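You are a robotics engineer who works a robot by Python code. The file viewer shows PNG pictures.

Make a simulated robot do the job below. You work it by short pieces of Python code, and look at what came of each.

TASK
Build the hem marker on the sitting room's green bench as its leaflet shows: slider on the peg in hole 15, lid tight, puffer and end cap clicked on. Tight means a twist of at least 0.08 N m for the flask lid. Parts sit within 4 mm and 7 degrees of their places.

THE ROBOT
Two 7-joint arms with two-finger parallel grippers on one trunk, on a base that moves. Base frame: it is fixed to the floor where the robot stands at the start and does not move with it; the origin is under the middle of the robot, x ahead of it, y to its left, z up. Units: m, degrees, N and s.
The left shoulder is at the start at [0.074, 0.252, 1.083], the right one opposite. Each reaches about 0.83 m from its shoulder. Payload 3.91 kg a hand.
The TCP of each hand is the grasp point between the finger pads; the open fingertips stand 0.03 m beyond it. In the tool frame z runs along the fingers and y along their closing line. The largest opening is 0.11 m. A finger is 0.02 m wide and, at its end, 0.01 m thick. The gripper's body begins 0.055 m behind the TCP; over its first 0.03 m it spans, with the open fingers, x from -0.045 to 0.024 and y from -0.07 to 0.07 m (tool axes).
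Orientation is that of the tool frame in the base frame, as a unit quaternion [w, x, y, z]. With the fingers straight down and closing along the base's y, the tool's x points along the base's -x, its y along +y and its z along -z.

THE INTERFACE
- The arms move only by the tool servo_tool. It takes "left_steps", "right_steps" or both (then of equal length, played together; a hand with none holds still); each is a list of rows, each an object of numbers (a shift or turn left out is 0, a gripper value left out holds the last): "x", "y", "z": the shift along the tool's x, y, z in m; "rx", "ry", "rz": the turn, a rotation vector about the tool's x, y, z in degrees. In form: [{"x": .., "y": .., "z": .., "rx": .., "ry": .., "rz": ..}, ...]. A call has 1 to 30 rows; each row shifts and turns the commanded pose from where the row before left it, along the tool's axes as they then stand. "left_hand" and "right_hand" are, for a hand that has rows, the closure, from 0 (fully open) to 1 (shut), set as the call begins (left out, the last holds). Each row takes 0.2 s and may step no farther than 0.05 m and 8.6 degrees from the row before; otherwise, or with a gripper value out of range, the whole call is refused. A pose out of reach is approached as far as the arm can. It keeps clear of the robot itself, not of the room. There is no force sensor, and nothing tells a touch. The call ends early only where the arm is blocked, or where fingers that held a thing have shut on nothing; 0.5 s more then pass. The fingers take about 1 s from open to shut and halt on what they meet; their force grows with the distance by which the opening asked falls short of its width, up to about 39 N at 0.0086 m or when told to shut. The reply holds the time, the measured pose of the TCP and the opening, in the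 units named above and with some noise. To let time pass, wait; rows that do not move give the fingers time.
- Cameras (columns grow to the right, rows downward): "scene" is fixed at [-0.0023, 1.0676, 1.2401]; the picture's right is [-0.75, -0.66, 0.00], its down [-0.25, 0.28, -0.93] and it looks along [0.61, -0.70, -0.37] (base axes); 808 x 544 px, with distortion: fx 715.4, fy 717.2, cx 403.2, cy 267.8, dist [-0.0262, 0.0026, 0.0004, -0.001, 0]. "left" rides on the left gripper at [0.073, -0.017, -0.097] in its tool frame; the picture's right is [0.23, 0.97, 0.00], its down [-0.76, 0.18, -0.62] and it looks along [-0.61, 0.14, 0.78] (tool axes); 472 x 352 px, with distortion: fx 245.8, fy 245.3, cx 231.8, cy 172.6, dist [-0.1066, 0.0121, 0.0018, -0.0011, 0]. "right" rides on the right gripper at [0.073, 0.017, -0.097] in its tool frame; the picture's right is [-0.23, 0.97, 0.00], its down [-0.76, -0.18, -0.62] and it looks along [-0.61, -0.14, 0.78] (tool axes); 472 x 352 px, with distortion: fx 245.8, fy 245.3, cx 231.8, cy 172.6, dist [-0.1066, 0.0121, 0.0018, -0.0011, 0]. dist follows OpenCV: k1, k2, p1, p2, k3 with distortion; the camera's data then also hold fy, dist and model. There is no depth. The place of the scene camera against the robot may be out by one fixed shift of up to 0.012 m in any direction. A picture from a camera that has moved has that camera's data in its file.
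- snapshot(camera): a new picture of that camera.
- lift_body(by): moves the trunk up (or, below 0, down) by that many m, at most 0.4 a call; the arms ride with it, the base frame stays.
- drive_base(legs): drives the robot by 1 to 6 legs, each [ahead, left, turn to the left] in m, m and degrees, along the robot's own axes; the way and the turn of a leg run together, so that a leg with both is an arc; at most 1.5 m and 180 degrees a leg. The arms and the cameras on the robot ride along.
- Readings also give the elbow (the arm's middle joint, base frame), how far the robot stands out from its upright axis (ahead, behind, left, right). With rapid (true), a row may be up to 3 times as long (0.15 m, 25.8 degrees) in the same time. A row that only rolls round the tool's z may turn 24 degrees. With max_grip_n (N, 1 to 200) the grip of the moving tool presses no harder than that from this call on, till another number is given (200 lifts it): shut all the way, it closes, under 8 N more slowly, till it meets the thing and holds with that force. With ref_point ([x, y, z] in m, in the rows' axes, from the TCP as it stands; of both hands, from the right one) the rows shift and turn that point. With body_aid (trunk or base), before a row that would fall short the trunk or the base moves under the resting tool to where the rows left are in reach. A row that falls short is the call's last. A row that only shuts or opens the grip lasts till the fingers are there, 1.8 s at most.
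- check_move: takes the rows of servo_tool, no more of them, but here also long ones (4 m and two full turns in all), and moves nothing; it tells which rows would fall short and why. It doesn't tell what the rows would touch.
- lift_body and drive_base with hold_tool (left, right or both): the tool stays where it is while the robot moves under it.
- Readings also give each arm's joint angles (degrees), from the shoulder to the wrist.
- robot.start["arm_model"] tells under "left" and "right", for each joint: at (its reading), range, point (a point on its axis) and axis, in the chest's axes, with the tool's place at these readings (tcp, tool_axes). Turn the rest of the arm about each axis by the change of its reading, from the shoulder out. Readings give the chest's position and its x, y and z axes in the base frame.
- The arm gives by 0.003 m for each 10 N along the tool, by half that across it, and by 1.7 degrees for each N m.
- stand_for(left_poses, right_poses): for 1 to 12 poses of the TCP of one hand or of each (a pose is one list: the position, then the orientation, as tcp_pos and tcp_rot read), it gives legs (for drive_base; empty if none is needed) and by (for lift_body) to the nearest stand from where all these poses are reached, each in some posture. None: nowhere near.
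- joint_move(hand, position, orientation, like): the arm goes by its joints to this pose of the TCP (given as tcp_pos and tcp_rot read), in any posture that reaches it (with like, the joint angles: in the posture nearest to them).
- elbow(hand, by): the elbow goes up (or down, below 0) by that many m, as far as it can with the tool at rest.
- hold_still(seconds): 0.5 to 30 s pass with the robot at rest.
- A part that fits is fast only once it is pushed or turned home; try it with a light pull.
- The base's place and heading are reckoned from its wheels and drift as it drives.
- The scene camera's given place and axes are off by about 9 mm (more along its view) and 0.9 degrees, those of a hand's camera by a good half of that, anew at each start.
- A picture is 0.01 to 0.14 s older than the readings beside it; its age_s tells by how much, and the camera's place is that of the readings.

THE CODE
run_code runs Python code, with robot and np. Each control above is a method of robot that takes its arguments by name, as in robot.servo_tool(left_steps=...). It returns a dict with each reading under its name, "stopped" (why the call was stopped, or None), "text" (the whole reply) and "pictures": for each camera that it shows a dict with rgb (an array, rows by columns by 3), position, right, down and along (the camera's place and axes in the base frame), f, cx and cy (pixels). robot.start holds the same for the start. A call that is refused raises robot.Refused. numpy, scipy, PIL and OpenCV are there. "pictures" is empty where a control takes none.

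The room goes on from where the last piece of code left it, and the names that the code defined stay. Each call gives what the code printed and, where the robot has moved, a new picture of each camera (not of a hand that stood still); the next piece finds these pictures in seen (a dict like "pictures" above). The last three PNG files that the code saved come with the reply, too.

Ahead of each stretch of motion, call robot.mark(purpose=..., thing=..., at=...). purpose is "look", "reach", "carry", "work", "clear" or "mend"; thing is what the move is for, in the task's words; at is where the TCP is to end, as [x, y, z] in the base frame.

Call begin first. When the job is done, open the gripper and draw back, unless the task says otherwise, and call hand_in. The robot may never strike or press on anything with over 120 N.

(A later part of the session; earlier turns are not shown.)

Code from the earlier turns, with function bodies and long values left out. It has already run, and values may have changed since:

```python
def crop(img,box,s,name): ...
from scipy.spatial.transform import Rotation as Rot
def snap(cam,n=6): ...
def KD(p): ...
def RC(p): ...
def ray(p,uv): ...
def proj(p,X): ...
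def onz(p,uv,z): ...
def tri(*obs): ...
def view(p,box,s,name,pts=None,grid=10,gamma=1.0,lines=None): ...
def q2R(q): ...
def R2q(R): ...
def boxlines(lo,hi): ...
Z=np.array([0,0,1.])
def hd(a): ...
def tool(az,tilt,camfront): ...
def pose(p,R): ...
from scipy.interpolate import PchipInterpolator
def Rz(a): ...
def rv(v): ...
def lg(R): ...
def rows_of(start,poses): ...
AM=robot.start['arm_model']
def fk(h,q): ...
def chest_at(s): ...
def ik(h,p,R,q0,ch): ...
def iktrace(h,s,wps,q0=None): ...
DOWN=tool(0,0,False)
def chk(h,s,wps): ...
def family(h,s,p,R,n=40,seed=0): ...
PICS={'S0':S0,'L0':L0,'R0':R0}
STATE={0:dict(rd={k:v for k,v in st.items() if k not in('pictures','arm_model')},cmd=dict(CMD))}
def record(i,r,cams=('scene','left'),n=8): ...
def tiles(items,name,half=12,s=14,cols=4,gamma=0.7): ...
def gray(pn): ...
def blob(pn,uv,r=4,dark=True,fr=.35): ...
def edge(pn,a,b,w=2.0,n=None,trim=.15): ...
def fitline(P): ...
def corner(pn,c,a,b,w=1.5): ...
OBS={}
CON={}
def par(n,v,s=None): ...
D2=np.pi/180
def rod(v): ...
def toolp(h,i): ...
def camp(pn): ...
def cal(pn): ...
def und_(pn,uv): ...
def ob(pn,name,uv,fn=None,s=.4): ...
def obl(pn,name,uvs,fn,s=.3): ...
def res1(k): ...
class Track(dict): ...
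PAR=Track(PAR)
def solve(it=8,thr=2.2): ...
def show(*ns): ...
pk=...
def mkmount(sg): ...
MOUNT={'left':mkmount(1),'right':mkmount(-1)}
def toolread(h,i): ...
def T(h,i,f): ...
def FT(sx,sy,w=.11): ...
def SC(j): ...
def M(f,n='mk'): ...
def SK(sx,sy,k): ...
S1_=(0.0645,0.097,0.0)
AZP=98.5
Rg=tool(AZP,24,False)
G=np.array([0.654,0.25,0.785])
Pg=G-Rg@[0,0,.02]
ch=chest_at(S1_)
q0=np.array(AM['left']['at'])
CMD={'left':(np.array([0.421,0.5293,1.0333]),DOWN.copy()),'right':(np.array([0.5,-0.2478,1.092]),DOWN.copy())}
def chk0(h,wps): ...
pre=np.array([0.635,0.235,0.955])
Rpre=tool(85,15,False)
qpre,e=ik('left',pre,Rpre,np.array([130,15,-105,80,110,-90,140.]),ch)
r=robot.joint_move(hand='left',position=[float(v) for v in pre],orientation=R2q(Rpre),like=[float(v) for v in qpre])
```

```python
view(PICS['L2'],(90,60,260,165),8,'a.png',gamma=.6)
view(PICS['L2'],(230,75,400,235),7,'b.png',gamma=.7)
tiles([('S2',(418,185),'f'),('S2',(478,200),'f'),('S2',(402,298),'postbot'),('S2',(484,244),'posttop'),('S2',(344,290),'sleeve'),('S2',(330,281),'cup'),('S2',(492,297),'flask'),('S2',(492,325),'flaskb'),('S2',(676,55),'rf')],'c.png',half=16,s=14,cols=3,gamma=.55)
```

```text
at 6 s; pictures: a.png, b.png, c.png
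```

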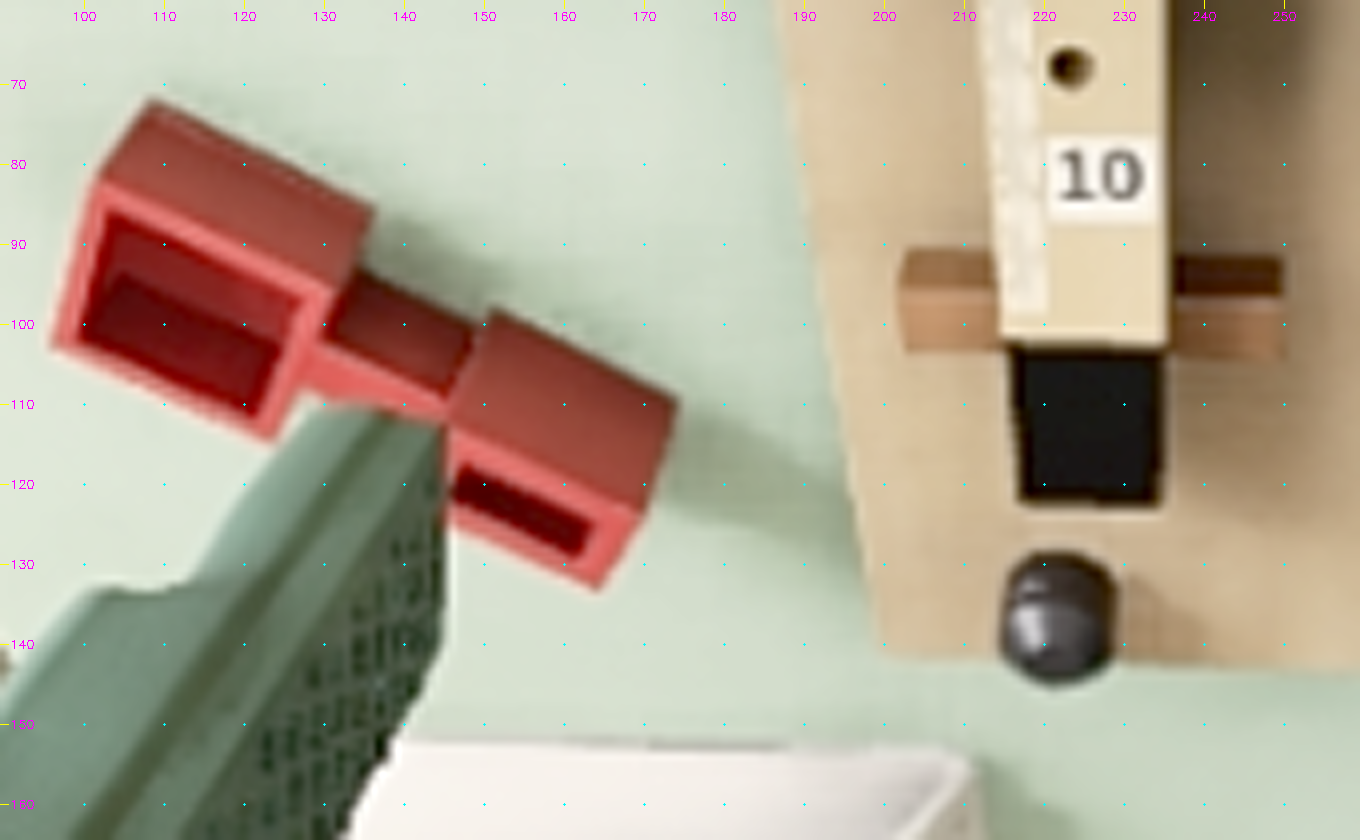

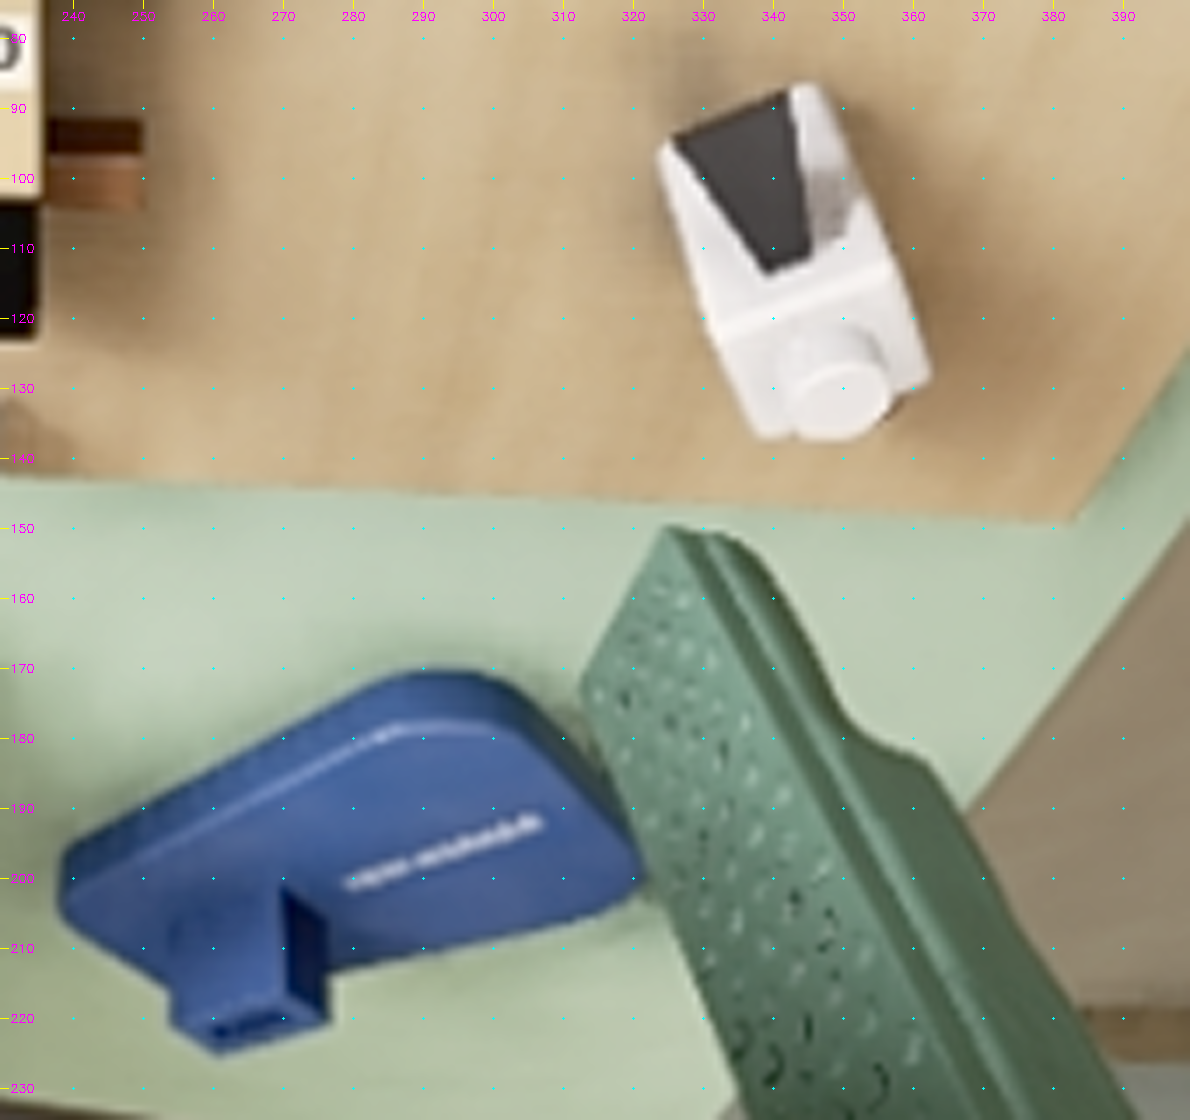

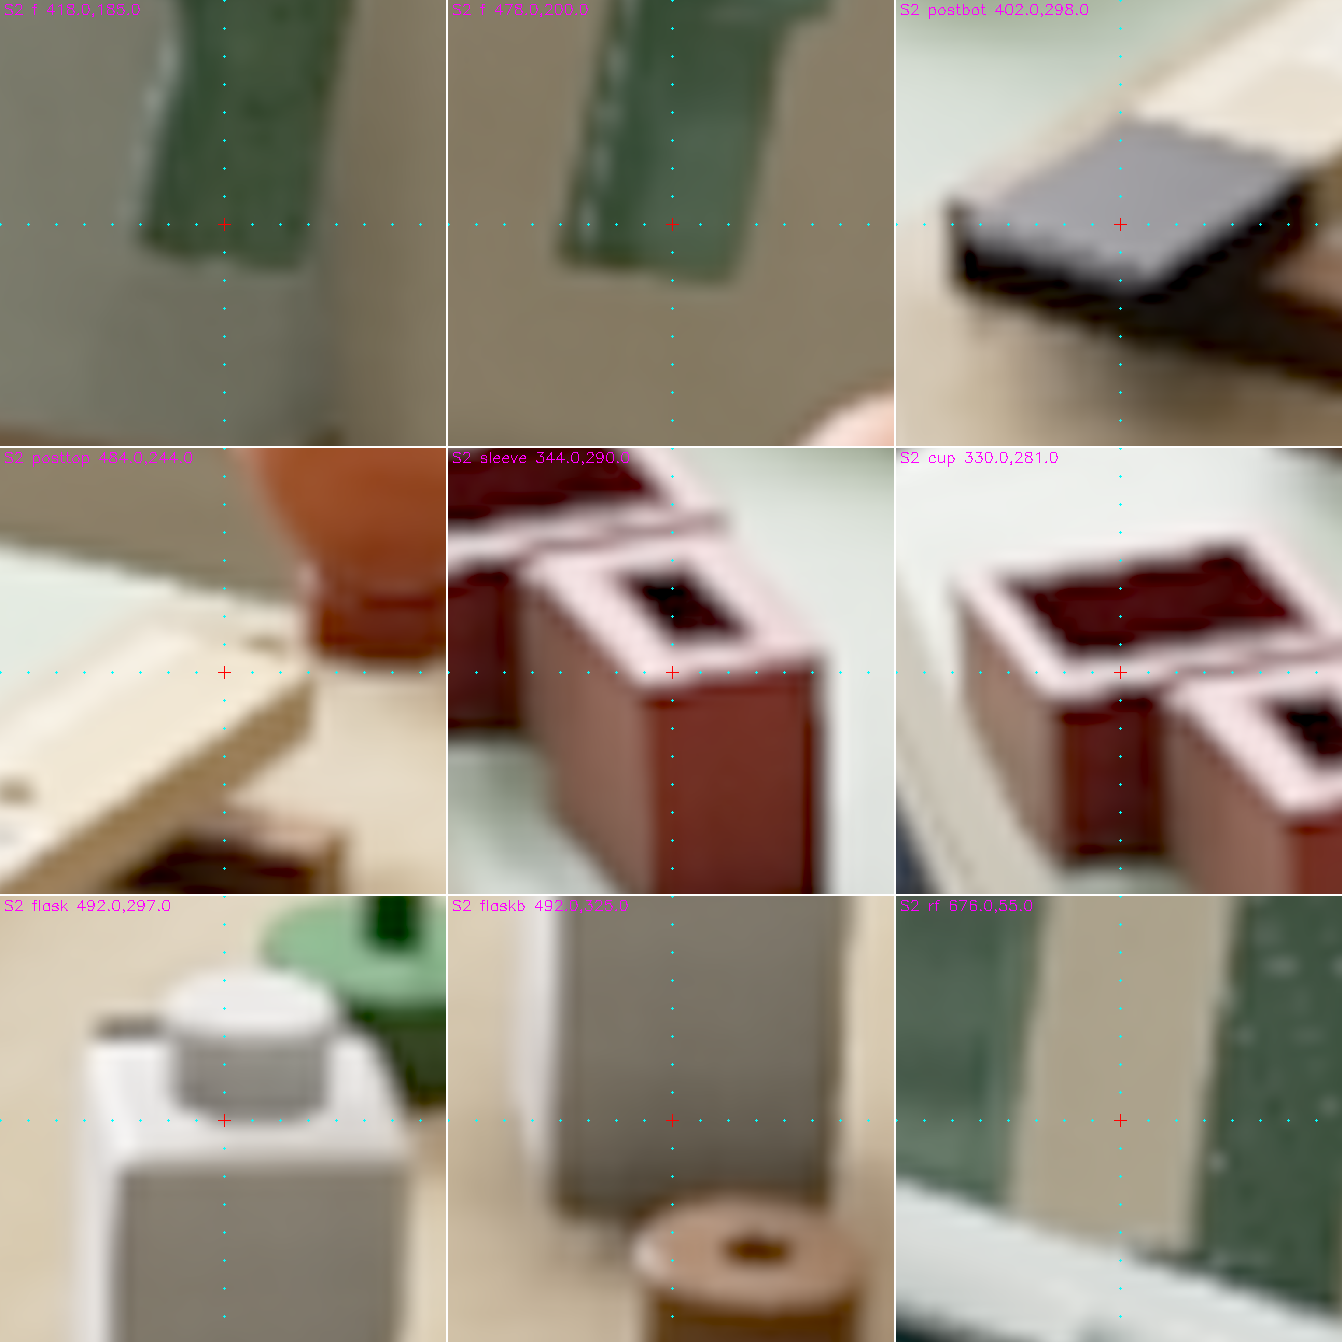

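```python
FREE={2}
def toolread(h,i):
    k='t2'+h
    if k not in STATE[i]:
        rd=STATE[i]['rd'];pn=h[0].upper()+str(i);ps=[np.array(rd[h+'_tcp_pos'])];Rs=[q2R(rd[h+'_tcp_rot'])]
        if pn in PICS:
            R=RC(PICS[pn])@MOUNT[h][1].T;ps.append(PICS[pn]['position']-R@MOUNT[h][0]);Rs.append(R)
        if i in FREE: ps.append(STATE[i]['cmd'][h][0]);Rs.append(STATE[i]['cmd'][h][1])
        STATE[i][k]=(np.mean(ps,0),Rot.from_matrix(Rs).mean().as_matrix())
    return STATE[i][k]
def dev(h,i):
    rd=STATE[i]['rd'];p,R=STATE[i]['cmd'][h];pn=h[0].upper()+str(i)
    print('tcp-cmd mm',np.round((rd[h+'_tcp_pos']-p)*1000,1),'deg',np.round(np.degrees(lg(q2R(rd[h+'_tcp_rot'])@R.T)),2),end=' ')
    if pn in PICS:
        R2=RC(PICS[pn])@MOUNT[h][1].T;print('| cam',np.round((PICS[pn]['position']-R2@MOUNT[h][0]-p)*1000,1),np.round(np.degrees(lg(R2@R.T)),2),end=' ')
    print('| w',rd[h+'_grip_width'],'q',rd[h+'_joint angles'],'stopped',rd['stopped'])
ob('L2','p15',(221.2,19.3),s=.3);ob('L2','p10',(223.3,67.9),s=.3);ob('L2','boardFL',(199.4,141.6));ob('L2','boardNL',(382.5,149.3));ob('L2','neck',(349.6,131.7),s=.5);ob('L2','sleeve',(154.6,123.3),s=.3)
for k,uv in {(1,1,'b'):(269.5,200.8),(1,-1,'b'):(276.5,206),(1,1,'o'):(269.6,215.6),(1,-1,'o'):(277,220.6),(-1,-1,'o'):(261,225.6),(-1,1,'o'):(253.6,220.8)}.items(): ob('L2','sk'+str(k),uv,M(SK(*k)),s=.5)
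ob('L2','skc',(265.2,220.7),M(lambda:[0,0,0]),s=.4)
par('pl',[.658,.225,.7855,98.5*D2]);par('pd',[.012,.0045,-.13,-.098,.16],[.001,.001,.005,.005,.005])
def postlying():
    m=PAR['pl'];z=-np.array([np.cos(m[3]),np.sin(m[3]),0]);y=-Z;return m[:3],np.array([np.cross(y,z),y,z]).T
def B(posef,f):
    def g():
        p,R=posef();return p+np.array(f())@R.T
    return g
def HOLE(n): return lambda:[0,-PAR['pd'][1],(n-15)*.01]
def PC(sx,sy,j): return lambda:[sx*PAR['pd'][0],sy*PAR['pd'][1],PAR['pd'][j]]
def PE(sx,sy): return lambda:[[sx*PAR['pd'][0],sy*PAR['pd'][1],z] for z in(-.1,.1)]
CON['holes']=lambda:np.concatenate([(PAR[f'p{n}']-B(postlying,HOLE(n))())/.0001 for n in(10,15,20)])
ob('S0','p25',blob('S0',(469,252.6),3),B(postlying,HOLE(25)),s=.3)
print(postlying()[1])
obl('L2','pe-',edge('L2',(206.5,2),(214.7,101)),B(postlying,PE(-1,-1)));obl('L2','pe+',edge('L2',(234.7,2),(235.5,101)),B(postlying,PE(1,-1)))
obl('S0','pe+-',edge('S0',(416,294.3),(490,244.3),1.5),B(postlying,PE(1,-1)));obl('S0','pe++',edge('S0',(430,289.5),(475,259.3),1.5),B(postlying,PE(1,1)))
ob('S0','pt+-',(490.2,244.1),B(postlying,PC(1,-1,4)));ob('S0','pt++',(490.1,248.7),B(postlying,PC(1,1,4)))
ob('L0','pt+-',(21.5,183.7),B(postlying,PC(1,-1,4)),s=.7)
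def PX(sy,j): return lambda:[[x,sy*PAR['pd'][1],PAR['pd'][j]] for x in(-.01,.01)]
obl('L2','pblack',edge('L2',(215,102.3),(235,102.8)),B(postlying,PX(-1,3)));obl('L2','pbot',edge('L2',(217,122.6),(234.5,123.1)),B(postlying,PX(-1,2)),s=.7)
# slider: origin top centre of sleeve ; dims: sleeve hx,hy, hole hx,hy, height, cup centre, cup half, cup inner half, cup top z
par('sl',[.733,.367,.791,-25*D2]);par('sd',[.018,.0105,.0125,.005,.03,.06,.019,.015,-.008],.004)
def SL(sx,sy,k):
    def f():
        d=PAR['sd'];return {'o':[sx*d[0],sy*d[1],0],'i':[sx*d[2],sy*d[3],0],'b':[sx*d[0],sy*d[1],-d[4]],'co':[d[5]+sx*d[6],sy*d[6],d[8]],'ci':[d[5]+sx*d[7],sy*d[7],d[8]],'cb':[d[5]+sx*d[6],sy*d[6],-d[4]]}[k]
    return f
sl={'L2':{(1,-1,'cb'):(108.2,71.6),(-1,-1,'cb'):(136.6,85.4),(1,-1,'co'):(101,81.3),(1,1,'co'):(95.6,102.8),(-1,1,'co'):(123.5,114.9),(1,-1,'ci'):(103.4,85.4),(-1,-1,'ci'):(127.2,96.6),(-1,1,'ci'):(121.6,112.2),(1,1,'ci'):(98.9,102.1),(1,-1,'b'):(151,97.8),(-1,-1,'b'):(174.6,109.3),(-1,-1,'o'):(170.2,123.8),(-1,1,'o'):(164.6,133.6),(-1,-1,'i'):(164.4,124.6),(-1,1,'i'):(162,129.3),(1,-1,'i'):(147.5,116.9)},
'S0':{(-1,1,'o'):(342.1,291),(-1,-1,'o'):(355,288.9),(1,1,'o'):(333.2,281.8),(-1,1,'b'):(343.2,308.9),(-1,-1,'b'):(355.4,307),(1,1,'co'):(317.9,274),(-1,1,'co'):(325.2,283),(-1,-1,'co'):(348.2,279.2),(-1,1,'cb'):(325.8,295.3)}}
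for pn,d in sl.items():
    for k,uv in d.items(): ob(pn,'sl'+str(k),uv,M(SL(*k),'sl'),s=.5)
CON['slv']=lambda:(PAR['sl'][:3]-PAR['sleeve'])/.0001
solve();show('cS','cleft','stand0','fing','mk','sk','pl','pd','sl','sd','boardFL','neck');print(np.degrees([PAR[k][3] for k in('mk','pl','sl')]));dev('left',2)
```

```text
[[-0.989  -0.      0.1478]
 [-0.1478 -0.     -0.989 ]
 [ 0.     -1.     -0.    ]]
chi2 53.7 n 250
  big ('S0', "sl(1, 1, 'o')") [2.6 0.8]
cS [ 0.0035  0.0015 -0.0075 -0.0062  0.0065  0.0061] +- [0.002  0.0022 0.0017 0.0014 0.0018 0.0019]
cleft [ 0.0054 -0.0044 -0.0017 -0.0033  0.0019 -0.0001] +- [0.0005 0.0002 0.0011 0.002  0.0015 0.0016]
stand0 [ 0.0009 -0.0007 -0.0008] +- [0.0012 0.0013 0.0021]
fing [0.0095 0.0005 0.0297] +- [0.0002 0.0003 0.0009]
mk [0.5318 0.5715 0.8148 3.9752] +- [0.0006 0.0006 0.0012 0.0085]
sk [0.0197 0.0126 0.0122 0.0049 0.0339] +- [0.0002 0.0002 0.0002 0.0003 0.0004]
pl [0.6585 0.224  0.7856 1.7202] +- [0.0006 0.0007 0.0012 0.0034]
pd [ 0.0121  0.0046 -0.1289 -0.0951  0.1587] +- [0.0001 0.0002 0.0009 0.0004 0.001 ]
sl [ 0.733   0.3669  0.7919 -0.4434] +- [0.0007 0.0007 0.0012 0.0053]
sd [ 0.0179  0.0105  0.012   0.0052  0.0305  0.0594  0.0191  0.0152 -0.0081] +- [0.0003 0.0003 0.0004 0.0006 0.0005 0.0003 0.0002 0.0002 0.0004]
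boardFL [0.6742 0.4172 0.7678] +- [0.0008 0.0007 0.0012]
neck [0.5042 0.3005 0.8294] +- [0.0007 0.0008 0.0011]
[227.7596  98.5586 -25.4051]
tcp-cmd mm [0.6 0.9 0.3] deg [0.3  0.14 0.11] | cam [-0.5  0.3  0.6] [0.19 0.08 0.03] | w 0.1101 q [137.7, 19.5, -105.6, 81.9, 98.3, -95.4, 144.4] stopped None
at 6 s; pictures: none, as the robot has not moved
```

```python
def path(start,wps,vmax=.04,wmax=7.5,ease=True):
    """smooth path through waypoints; returns list of poses"""
    P=[start[0]]+[np.array(w[0],float) for w in wps];Rs=[start[1]]+[w[1] for w in wps]
    vs=[(w[2] if len(w)>2 else vmax) for w in wps]
    seg=[max(np.linalg.norm(P[i+1]-P[i])/vs[i],np.degrees(np.linalg.norm(lg(Rs[i].T@Rs[i+1])))/wmax,.3) for i in range(len(wps))]
    t=np.r_[0,np.cumsum(seg)];Q=Rot.from_matrix(Rs).as_quat()
    for i in range(1,len(Q)):
        if Q[i]@Q[i-1]<0: Q[i]*=-1
    fp=PchipInterpolator(t,np.array(P));fq=PchipInterpolator(t,Q);n=max(1,int(np.ceil(t[-1]+(1 if ease and t[-1]>2 else 0))))
    while True:
        w=np.ones(n)
        if ease and n>3: w[0]=.55;w[-1]=.45
        s=np.cumsum(w)/w.sum()*t[-1];s[-1]=t[-1]
        poses=[(fp(x),Rot.from_quat(fq(x)).as_matrix()) for x in s];rows=rows_of(start,poses)
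        if all(np.linalg.norm([r['x'],r['y'],r['z']])<.0495 and np.linalg.norm([r['rx'],r['ry'],r['rz']])<8.5 for r in rows): return poses
        n+=1
def clos(w): return float(np.clip(1-w/.11,0,1))
def play(h,poses,width=None,check=True,**kw):
    r=None
    for k in range(0,len(poses),30):
        ps=poses[k:k+30];rows=rows_of(CMD[h],ps)
        if check:
            t=robot.check_move(**{h+'_steps':rows})['text']
            if 'every row is in reach' not in t: raise RuntimeError(t)
        a={h+'_steps':rows};a.update(kw)
        if width is not None: a[h+'_hand']=clos(width)
        r=robot.servo_tool(**a);CMD[h]=(np.array(ps[-1][0]),ps[-1][1])
        if r['stopped']: print('STOPPED',r['text']);break
    return r
def move(h,wps,width=None,vmax=.04,wmax=7.5,**kw): return play(h,path(CMD[h],wps,vmax,wmax),width,**kw)
def grip(h,width,**kw): return play(h,[CMD[h]],width,check=False,**kw)
def mark(p,t,at): robot.mark(purpose=p,thing=t,at=[float(v) for v in at])
AZP=np.degrees(PAR['pl'][3]);Rg=tool(AZP,24,False);G=B(postlying,lambda:[0,0,-.025])();Pg=G-Rg@[0,0,.0185]
mark('reach','post',Pg)
r=move('left',[(Pg+[0,-.005,.045],Rg),(Pg,Rg,.02)],width=.055)
record(3,r);FREE.add(3);dev('left',3);print(r['text'])
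def wire(pn,posef,lo,hi):
    p,R=posef();c=cal(pn);return [proj(c,[p+R@(a+t*(b-a)) for t in np.linspace(0,1,8)]) for a,b in boxlines(lo,hi)]
def postwire(pn,posef,top=None):
    d=PAR['pd'];return wire(pn,posef,(-d[0],-d[1],d[2]),(d[0],d[1],d[4] if top is None else top))
def fingwire(pn,h,i,w=None):
    w=STATE[i]['rd'][h+'_grip_width'] if w is None else w;f=PAR['fing'];L=[]
    for s in(-1,1): L+=wire(pn,lambda:toolp(h,i),(-f[0],s*(w/2+f[1]),-.03),(f[0],s*(w/2+.01),f[2]))
    return L
view(PICS['L3'],(120,0,360,240),5,'a.png',lines=postwire('L3',postlying,.04),pts=proj(cal('L3'),[PAR['p10'],PAR['p15'],PAR['p20']]),grid=20)
view(PICS['S3'],(380,200,500,320),9,'b.png',lines=fingwire('S3','left',3),gamma=.6)
```

```text
tcp-cmd mm [-0.8 -0.6  0. ] deg [ 0.07  0.05 -0.17] | cam [-0.4 -1.  -0.4] [-0.19  0.07 -0.12] | w 0.055 q [122.3, 9.9, -113.9, 65.7, 90.6, -90.6, 153.8] stopped None
time: 8.0
left_tcp_pos: [0.6551, 0.2407, 0.8025]
left_tcp_rot: [-0.136, 0.74, -0.639, -0.158]
left_grip_width: 0.055
left_joint angles: [122.3, 9.9, -113.9, 65.7, 90.6, -90.6, 153.8]
left_elbow: [0.472, 0.3808, 1.0778]
right_tcp_pos: [0.4999, -0.2481, 1.0935]
right_tcp_rot: [0.0, 0.001, 1.0, 0.001]
right_grip_width: 0.1099
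right_joint angles: [7.2, 125.0, 40.7, 108.3, 123.8, -90.5, 37.8]
right_elbow: [0.2408, -0.4151, 1.2639]
left joints allow a turn about the tool's z of: [320.0, -20.0]
trunk travel left (down, up): [-0.347, 0.168]
robot x, y, heading: [0.0622, 0.0947, -0.1]
stands out: [0.656, 0.307, 0.361, 0.594]
chest position: [0.1208, 0.0966, 1.0938]
chest axes: [[0.8579, -0.0013, -0.5139], [0.0015, 1.0, 0.0], [0.5139, -0.0008, 0.8579]]
at 8 s; pictures: scene, left, a.png, b.png
```

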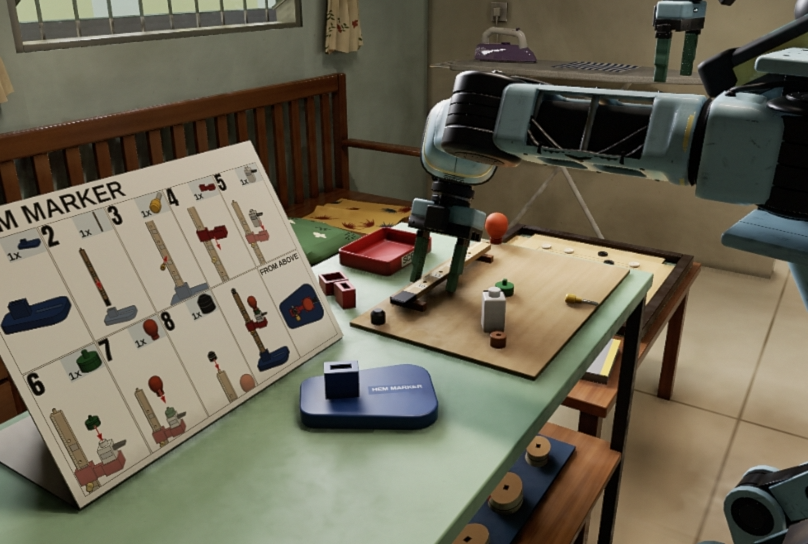

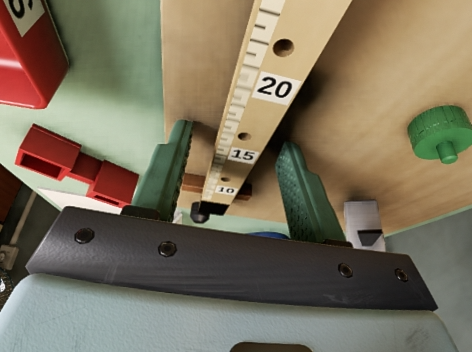

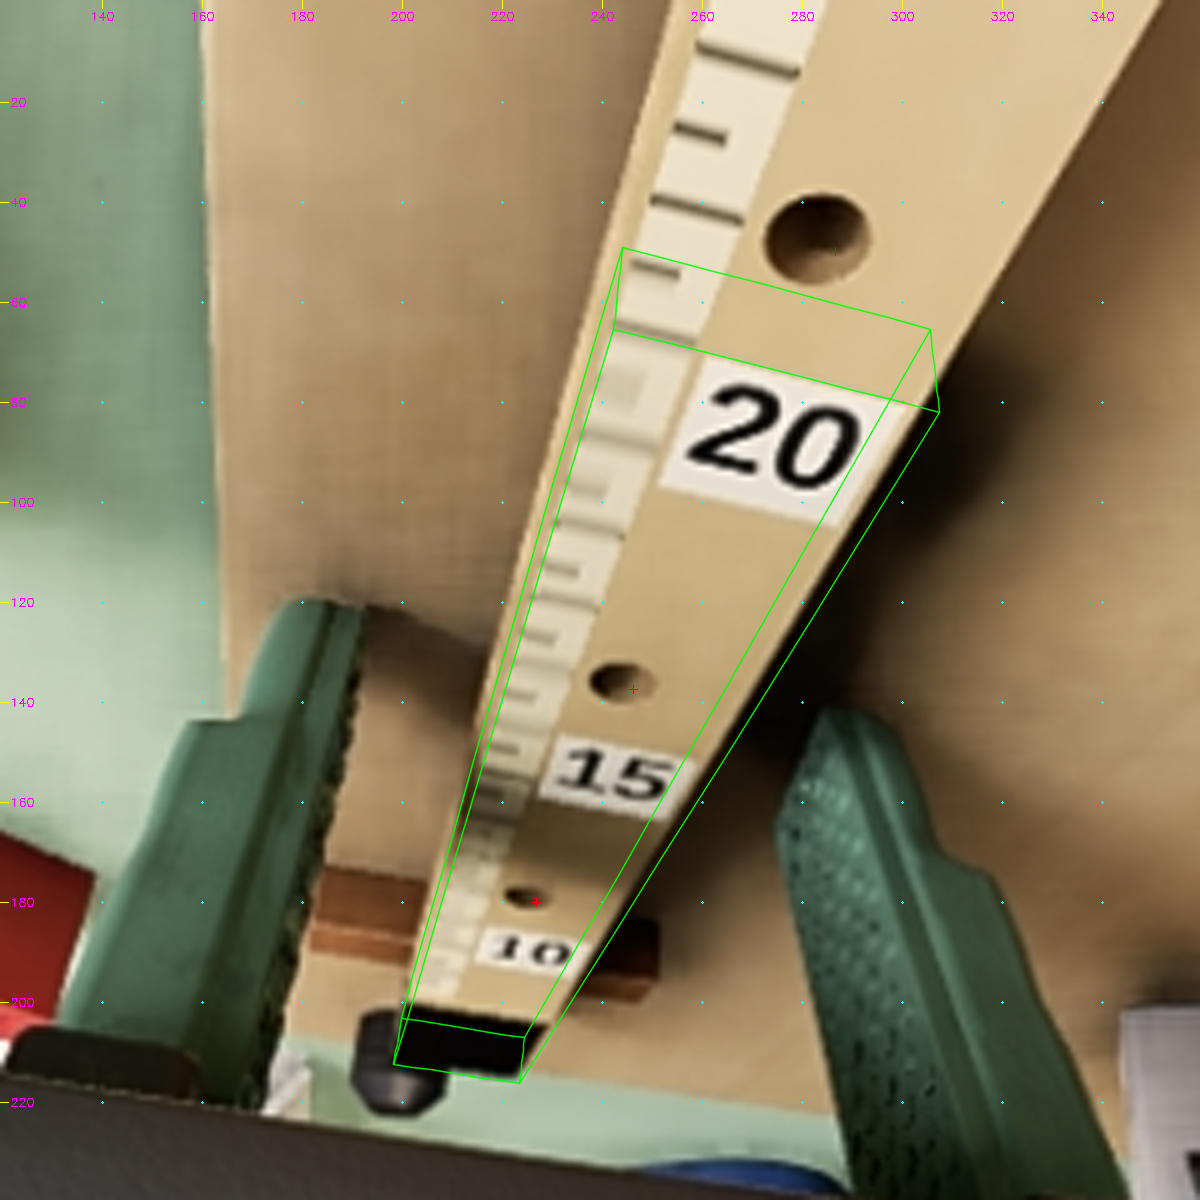

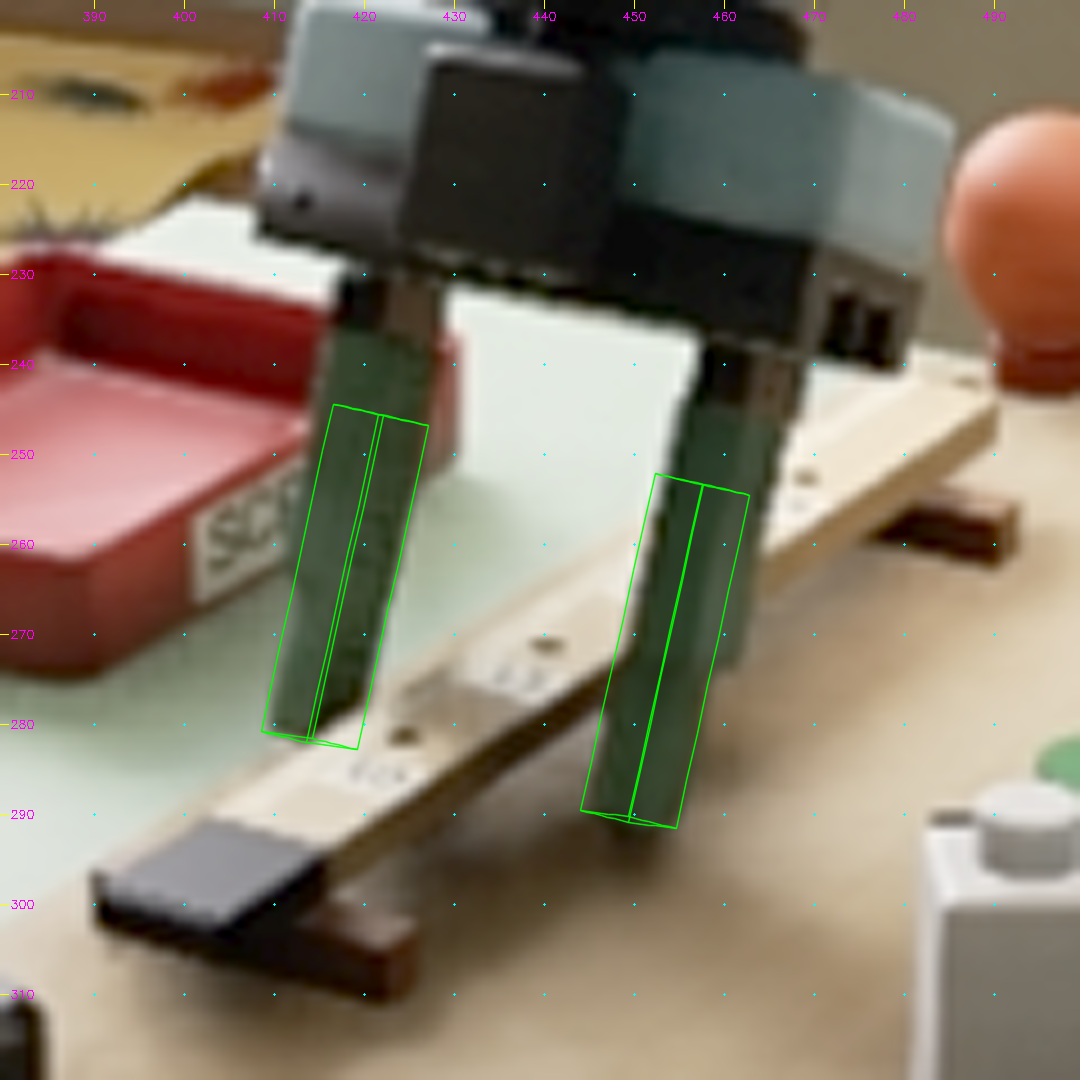

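```python
def autoedge(pn,name,fn,A,Bp,w=3,s=.3,it=2):
    """edge along 3D segment A-Bp (world), curved by distortion; registers obs on line fn"""
    c=cal(pn);n=int(np.clip(np.linalg.norm(np.diff(proj(c,[A,Bp]),axis=0))/25,1,6));U=proj(c,[A+t*(Bp-A) for t in np.linspace(0,1,n+1)])
    pts=np.vstack([edge(pn,U[i],U[i+1],w,n=6,trim=.08) for i in range(n)]);obl(pn,name,pts,fn,s);return pts
def postedge(pn,posef,sx,sy,z0,z1,w=3,s=.3):
    d=PAR['pd'];A,Bp=B(posef,lambda:[[sx*d[0],sy*d[1],z0],[sx*d[0],sy*d[1],z1]])()
    return autoedge(pn,f'pe{sx}{sy}{z0}',B(posef,PE(sx,sy)),A,Bp,w,s)
ob('L3','p20',(283.0,47.7),s=.4);ob('L3','p15',(244.1,136.1),s=.3);ob('L3','p10',(225,179),s=.3)
e1=postedge('L3',postlying,-1,-1,-.085,.055,4);e2=postedge('L3',postlying,1,-1,-.085,.055,4)
ob('L3','f+-',(192.1,120.8),T('left',3,FT(1,-1,.055)),s=.6);ob('L3','f++',(284,141.3),T('left',3,FT(1,1,.055)),s=.6);ob('L3','f-+',(274.3,165.3),T('left',3,FT(-1,1,.055)),s=.7)
obl('L3','pblack',edge('L3',(200.5,200.3),(229,204.6)),B(postlying,PX(-1,3)))
solve();show('cS','cleft','fing','mk','pl','pd','nleft3')
p,R=toolp('left',3);print('post in tool',R.T@(B(postlying,lambda:[0,0,-.025])()-p),R.T@postlying()[1])
r=grip('left',0.0)
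record(4,r);dev('left',4)
view(PICS['L4'],(160,0,360,240),5,'a.png',grid=20)
view(PICS['L3'],(395,95,472,175),10,'b.png',grid=10,gamma=.7)
view(PICS['L3'],(10,110,150,215),8,'c.png',grid=10,gamma=.6)
```

```text
chi2 121.0 n 268
  big ('S0', "sl(1, 1, 'o')") [2.6 0.8]
  big ('L3', 'pe-1-1-0.085') (np.float64(7.1), np.float64(0.01))
cS [ 0.0017  0.0023 -0.0065 -0.0069  0.0054  0.0054] +- [0.0017 0.0018 0.0015 0.0012 0.0015 0.0017]
cleft [ 0.0054 -0.0045 -0.0019 -0.0019  0.0035 -0.001 ] +- [0.0004 0.0002 0.0011 0.0017 0.0014 0.0015]
fing [0.0095 0.0007 0.0299] +- [0.0002 0.0002 0.0009]
mk [0.5318 0.5719 0.8142 3.9762] +- [0.0006 0.0005 0.001  0.0084]
pl [0.6589 0.224  0.7849 1.7186] +- [0.0004 0.0006 0.001  0.0023]
pd [ 0.012   0.0046 -0.1292 -0.0954  0.1586] +- [0.0001 0.0002 0.0009 0.0004 0.001 ]
nleft3 [-0.0005 -0.0001 -0.0001 -0.0005  0.0015 -0.0009] +- [0.0004 0.0004 0.0004 0.0017 0.0016 0.0016]
post in tool [-0.0002 -0.0015  0.0191] [[-0.0004  0.4048  0.9144]
 [ 1.     -0.0009  0.0009]
 [ 0.0011  0.9144 -0.4048]]
tcp-cmd mm [-0.8 -0.6  0. ] deg [ 0.07  0.05 -0.17] | cam [-0.3 -1.  -0.4] [-0.2   0.05 -0.12] | w 0.023 q [122.3, 9.9, -113.9, 65.7, 90.6, -90.6, 153.8] stopped None
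at 9 s; pictures: scene, left, a.png, b.png, c.png
```

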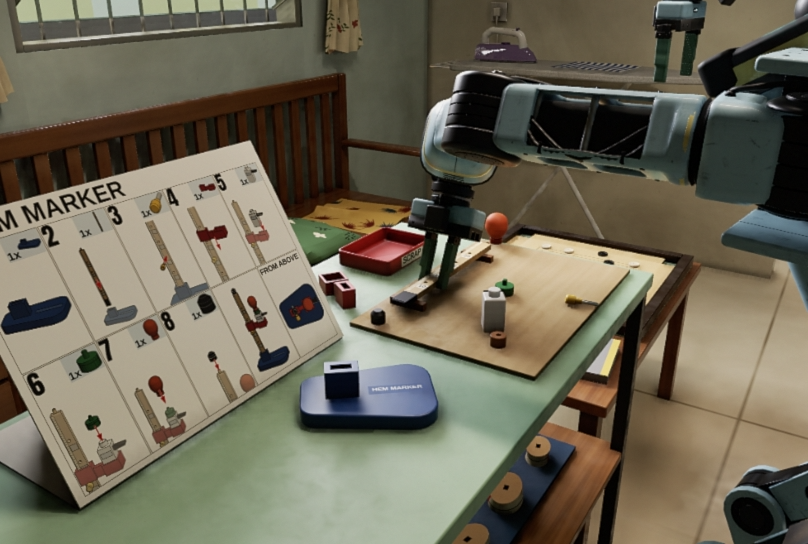

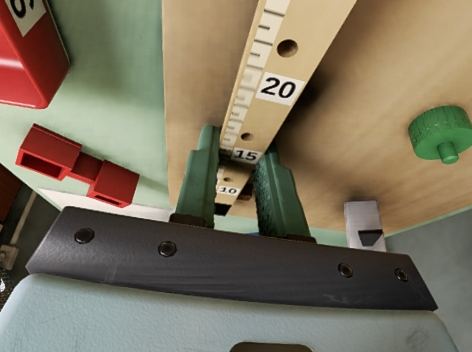

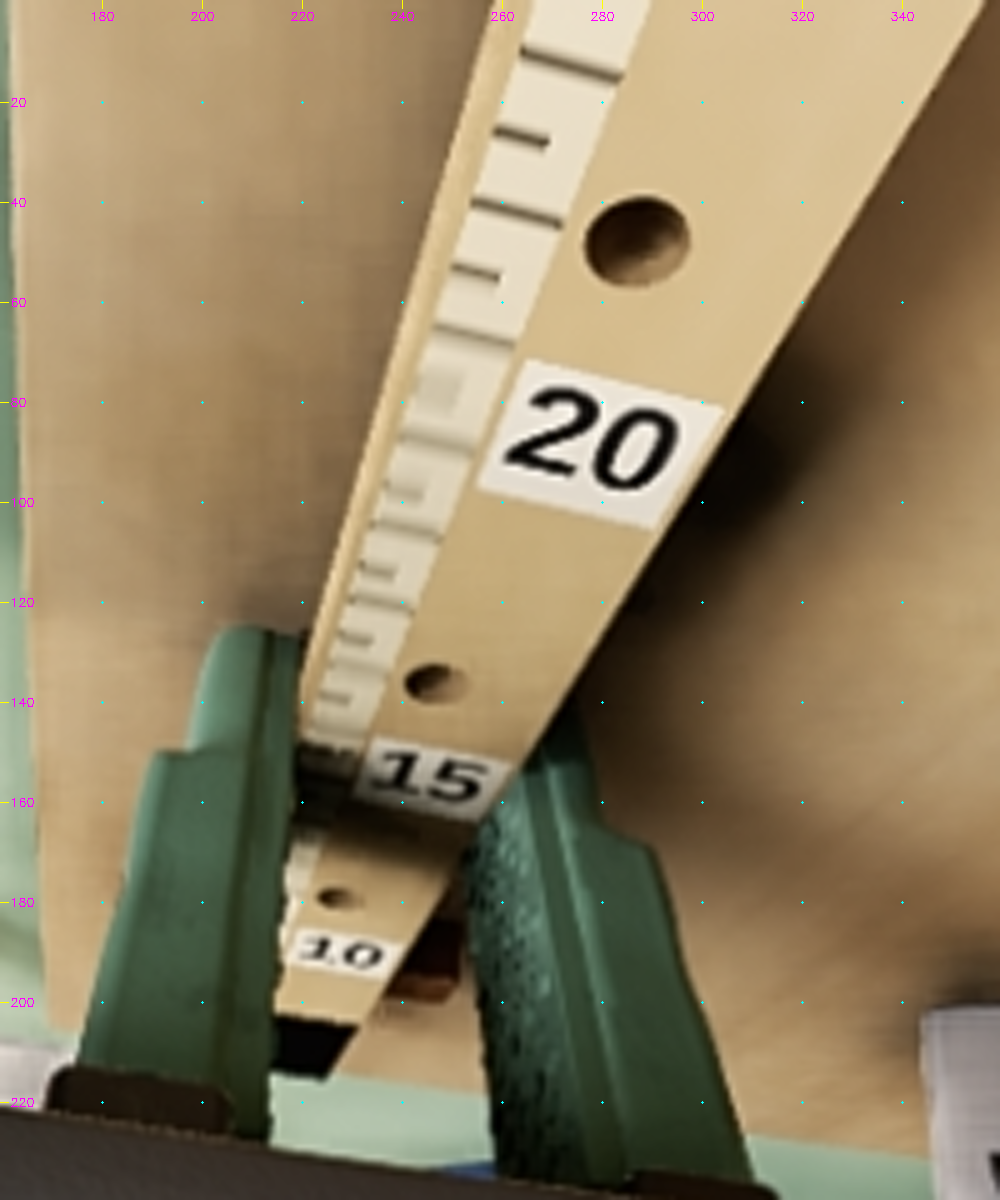

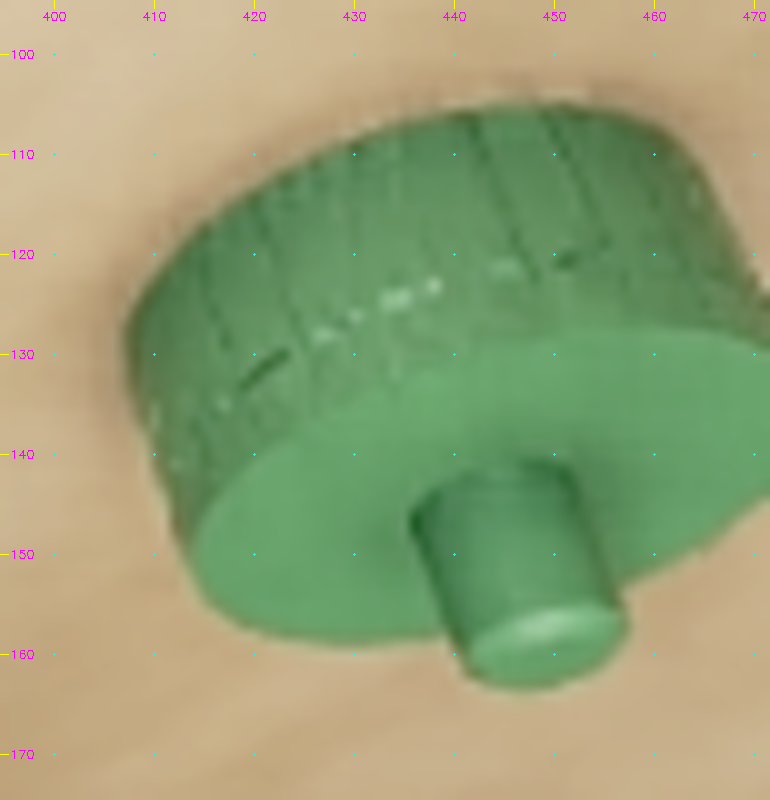

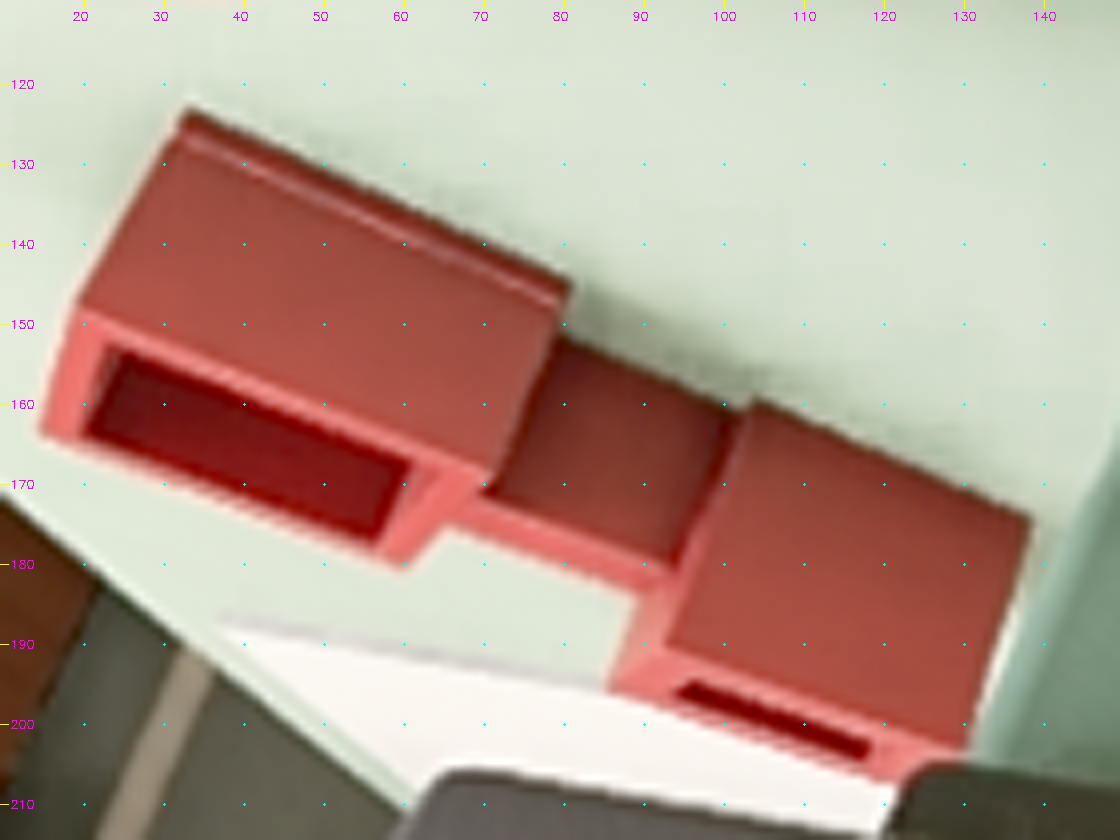

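```python
FREE.add(4)
del OBS[('L3','pe-1-1-0.085')]
e1=postedge('L3',postlying,-1,-1,-.02,.055,1.5)
for k,uv in {(1,-1,'co'):(18.8,147.2),(1,1,'co'):(14.3,163.5),(-1,1,'co'):(59.8,181),(-1,-1,'co'):(70.8,168.4),(1,-1,'ci'):(22.8,152.1),(-1,-1,'ci'):(61.5,167.2),(-1,1,'ci'):(56.6,177.7),(1,1,'ci'):(19.7,163.4),(-1,-1,'b'):(138.8,174.2),(1,-1,'o'):(92.6,189.6)}.items():
    if k[2]!='ci': ob('L3','sl'+str(k),uv,M(SL(*k),'sl'),s=.8)
def inhand(name,h,p0,R0,s=(.002,.002,.002,2*D2,2*D2,2*D2)):
    par(name,np.zeros(6),s)
    def rel(): return p0+PAR[name][:3],rod(PAR[name][3:])@R0
    def at(i):
        toolp(h,i)
        def f():
            p,R=toolp(h,i);a,b=rel();return p+R@a,R@b
        return f
    return rel,at
solve()
p,R=toolp('left',3);a,b=postlying();p0=R.T@(a-p);p0[1]=0
phrel,phat=inhand('ph','left',p0,R.T@b,(.0005,.0005,.0005,.4*D2,.2*D2,.4*D2))
ob('L4','p20',(286.9,48.1),B(phat(4),HOLE(20)),s=.4);ob('L4','p15',(246.8,136.1),B(phat(4),HOLE(15)),s=.3);ob('L4','p10',(227.3,179.2),B(phat(4),HOLE(10)),s=.3)
solve();postedge('L4',phat(4),-1,-1,.0,.055,1.5);postedge('L4',phat(4),1,-1,-.085,.055,2)
solve();show('ph','mk','cS','cleft');print(phrel())
def toolfor(rel,po,Ro):
    a,b=rel;R=Ro@b.T;return np.array(po)-R@a,R
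def mkpose(n='mk'): return PAR[n][:3].copy(),rod([0,0,PAR[n][3]])
pm,Rm=mkpose()
tgt=toolfor(phrel(),pm+Z*(.015-PAR['pd'][2]),Rm)
wps=[(Pg+[-.003,.002,.05],tool(AZP+181,-22,True),.025),((0.60,0.36,0.97),tool(295,15,True)),((0.535,0.54,1.0),tool(314,58,True)),(tgt[0]+Z*.025,tgt[1],.03),(tgt[0],tgt[1],.015)]
ps=path(CMD['left'],wps);print(len(ps),chk0('left',ps))
for p,R in ps[::2]:
    a,b=phrel();print(p,p+R@(a+b@[0,0,PAR['pd'][2]]),p+R@(a+b@[0,0,.17]),p-R[:,2]*.19)
```

```text
chi2 116.0 n 280
  big ('S0', "sl(1, 1, 'o')") [2.6 1. ]
  big ('L3', 'pe-1-1-0.02') (np.float64(6.7), np.float64(0.02))
chi2 116.5 n 286
  big ('S0', "sl(1, 1, 'o')") [2.6 1. ]
  big ('L3', 'pe-1-1-0.02') (np.float64(6.7), np.float64(0.02))
chi2 139.0 n 290
  big ('S0', "sl(1, 1, 'o')") [2.6 0.9]
  big ('L3', 'pe-1-1-0.02') (np.float64(6.7), np.float64(0.16))
  big ('L4', 'pe-1-10.0') (np.float64(3.7), np.float64(-0.16))
  big ('L4', 'pe1-1-0.085') (np.float64(2.6), np.float64(0.22))
ph [ 0.0002 -0.0002 -0.     -0.0039 -0.     -0.0021] +- [0.0003 0.0002 0.0005 0.0062 0.0028 0.0035]
mk [0.5317 0.5719 0.8141 3.9764] +- [0.0005 0.0005 0.0008 0.0084]
cS [ 0.0019  0.002  -0.0064 -0.0072  0.0052  0.005 ] +- [0.0016 0.0017 0.0012 0.0012 0.0015 0.0016]
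cleft [ 0.0052 -0.0045 -0.0018 -0.0013  0.0034 -0.0008] +- [0.0003 0.0002 0.0006 0.0016 0.0013 0.0014]
(array([ 0.0228, -0.0002,  0.009 ]), array([[ 0.0035,  0.4048,  0.9144],
       [ 1.    ,  0.0019, -0.0046],
       [-0.0036,  0.9144, -0.4048]]))
20 every row is in reach
[0.6556 0.2415 0.8152] [0.6383 0.3521 0.7977] [0.6848 0.0566 0.7979] [0.6672 0.1656 0.989 ]
[0.6519 0.2444 0.8597] [0.6325 0.3538 0.8373] [0.685  0.0596 0.8505] [0.6637 0.1763 1.0367]
[0.6379 0.2723 0.9072] [0.6115 0.3745 0.8656] [0.6851 0.0919 0.931 ] [0.6463 0.2362 1.0935]
[0.6164 0.3211 0.9499] [0.5837 0.4058 0.882 ] [0.6789 0.1592 1.0221] [0.6114 0.3336 1.1394]
[0.596  0.3699 0.9731] [0.5642 0.4348 0.8858] [0.6631 0.2337 1.084 ] [0.5705 0.4214 1.1542]
[0.5768 0.4215 0.9859] [0.5512 0.4648 0.8843] [0.6398 0.317  1.1288] [0.5247 0.5042 1.1489]
[0.5574 0.4769 0.9953] [0.5424 0.497  0.8848] [0.6091 0.4091 1.1628] [0.4761 0.5823 1.1309]
[0.5391 0.5288 0.9998] [0.5368 0.5306 0.8865] [0.5743 0.4924 1.1808] [0.4322 0.6441 1.1065]
[0.5208 0.5777 0.9773] [0.5322 0.5674 0.865 ] [0.5364 0.5636 1.1641] [0.3937 0.6939 1.0575]
[0.5186 0.5835 0.9468] [0.5317 0.5719 0.8348] [0.5317 0.5719 1.134 ] [0.3894 0.6996 1.0238]
at 9 s; pictures: scene
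```

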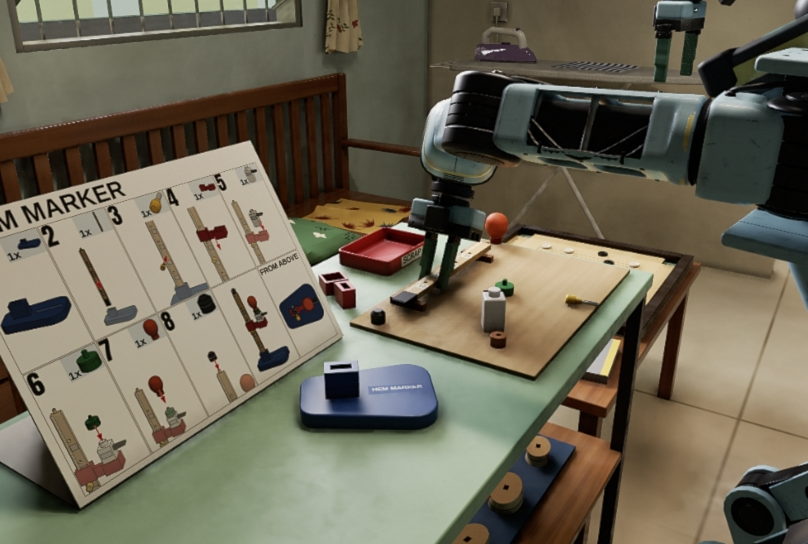

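```python
del OBS[('L3','pe-1-1-0.02')]; del OBS[('S0',"sl(1, 1, 'o')")]
tgt=toolfor(phrel(),pm+Z*(.010-PAR['pd'][2]),Rm)
wps[-2:]=[(tgt[0]+Z*.028,tgt[1],.03),(tgt[0],tgt[1],.015)]
mark('carry','post',tgt[0]-Z*.044)
r=move('left',wps)
record(5,r);FREE.add(5);dev('left',5);print(r['left_elbow'],r['chest position'])
def sockwire(pn,n='mk'):
    s=PAR['sk'];return wire(pn,lambda:mkpose(n),(-s[0],-s[1],-s[4]),(s[0],s[1],0))+wire(pn,lambda:mkpose(n),(-s[2],-s[3],0),(s[2],s[3],0))
view(PICS['L5'],(195,165,275,240),14,'a.png',lines=sockwire('L5'),gamma=.6)
view(PICS['S5'],(305,305,385,405),12,'b.png',lines=postwire('S5',phat(5)),gamma=.6)
view(PICS['L5'],(195,165,275,240),14,'c.png',gamma=.6,grid=5)
```

```text
STOPPED time: 10.8
left_tcp_pos: [0.6326, 0.2847, 0.9216]
left_tcp_rot: [-0.036, 0.799, -0.598, -0.043]
left_grip_width: 0.0
left_joint angles: [133.7, 30.8, -104.3, 87.1, 98.9, -88.9, 160.8]
left_elbow: [0.4332, 0.4931, 1.1441]
right_tcp_pos: [0.4999, -0.2482, 1.0926]
right_tcp_rot: [0.0, 0.001, 1.0, 0.001]
right_grip_width: 0.1099
right_joint angles: [7.2, 125.0, 40.7, 108.3, 123.8, -90.5, 37.8]
right_elbow: [0.2425, -0.416, 1.2619]
left joints allow a turn about the tool's z of: [330.0, -10.0]
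trunk travel left (down, up): [-0.347, 0.167]
robot x, y, heading: [0.0622, 0.0946, -0.1]
stands out: [0.63, 0.307, 0.472, 0.595]
chest position: [0.1225, 0.0968, 1.0929]
chest axes: [[0.8576, -0.0011, -0.5143], [0.0016, 1.0, 0.0005], [0.5143, -0.0012, 0.8576]]
stopped in row 6 (left hand): the held thing left the tool; the commanded pose is now the measured one
tcp-cmd mm [ 114.  -298.8  -14.5] deg [ 62.13  38.96 -26.82] | cam [ 112.8 -300.   -14.1] [ 62.1   38.89 -26.72] | w 0.0 q [133.7, 30.8, -104.3, 87.1, 98.9, -88.9, 160.8] stopped stopped in row 6 (left hand): the held thing left the tool; the commanded pose is now the measured one
[0.4332, 0.4931, 1.1441] [0.1225, 0.0968, 1.0929]
at 11 s; pictures: scene, left, a.png, b.png, c.png
```

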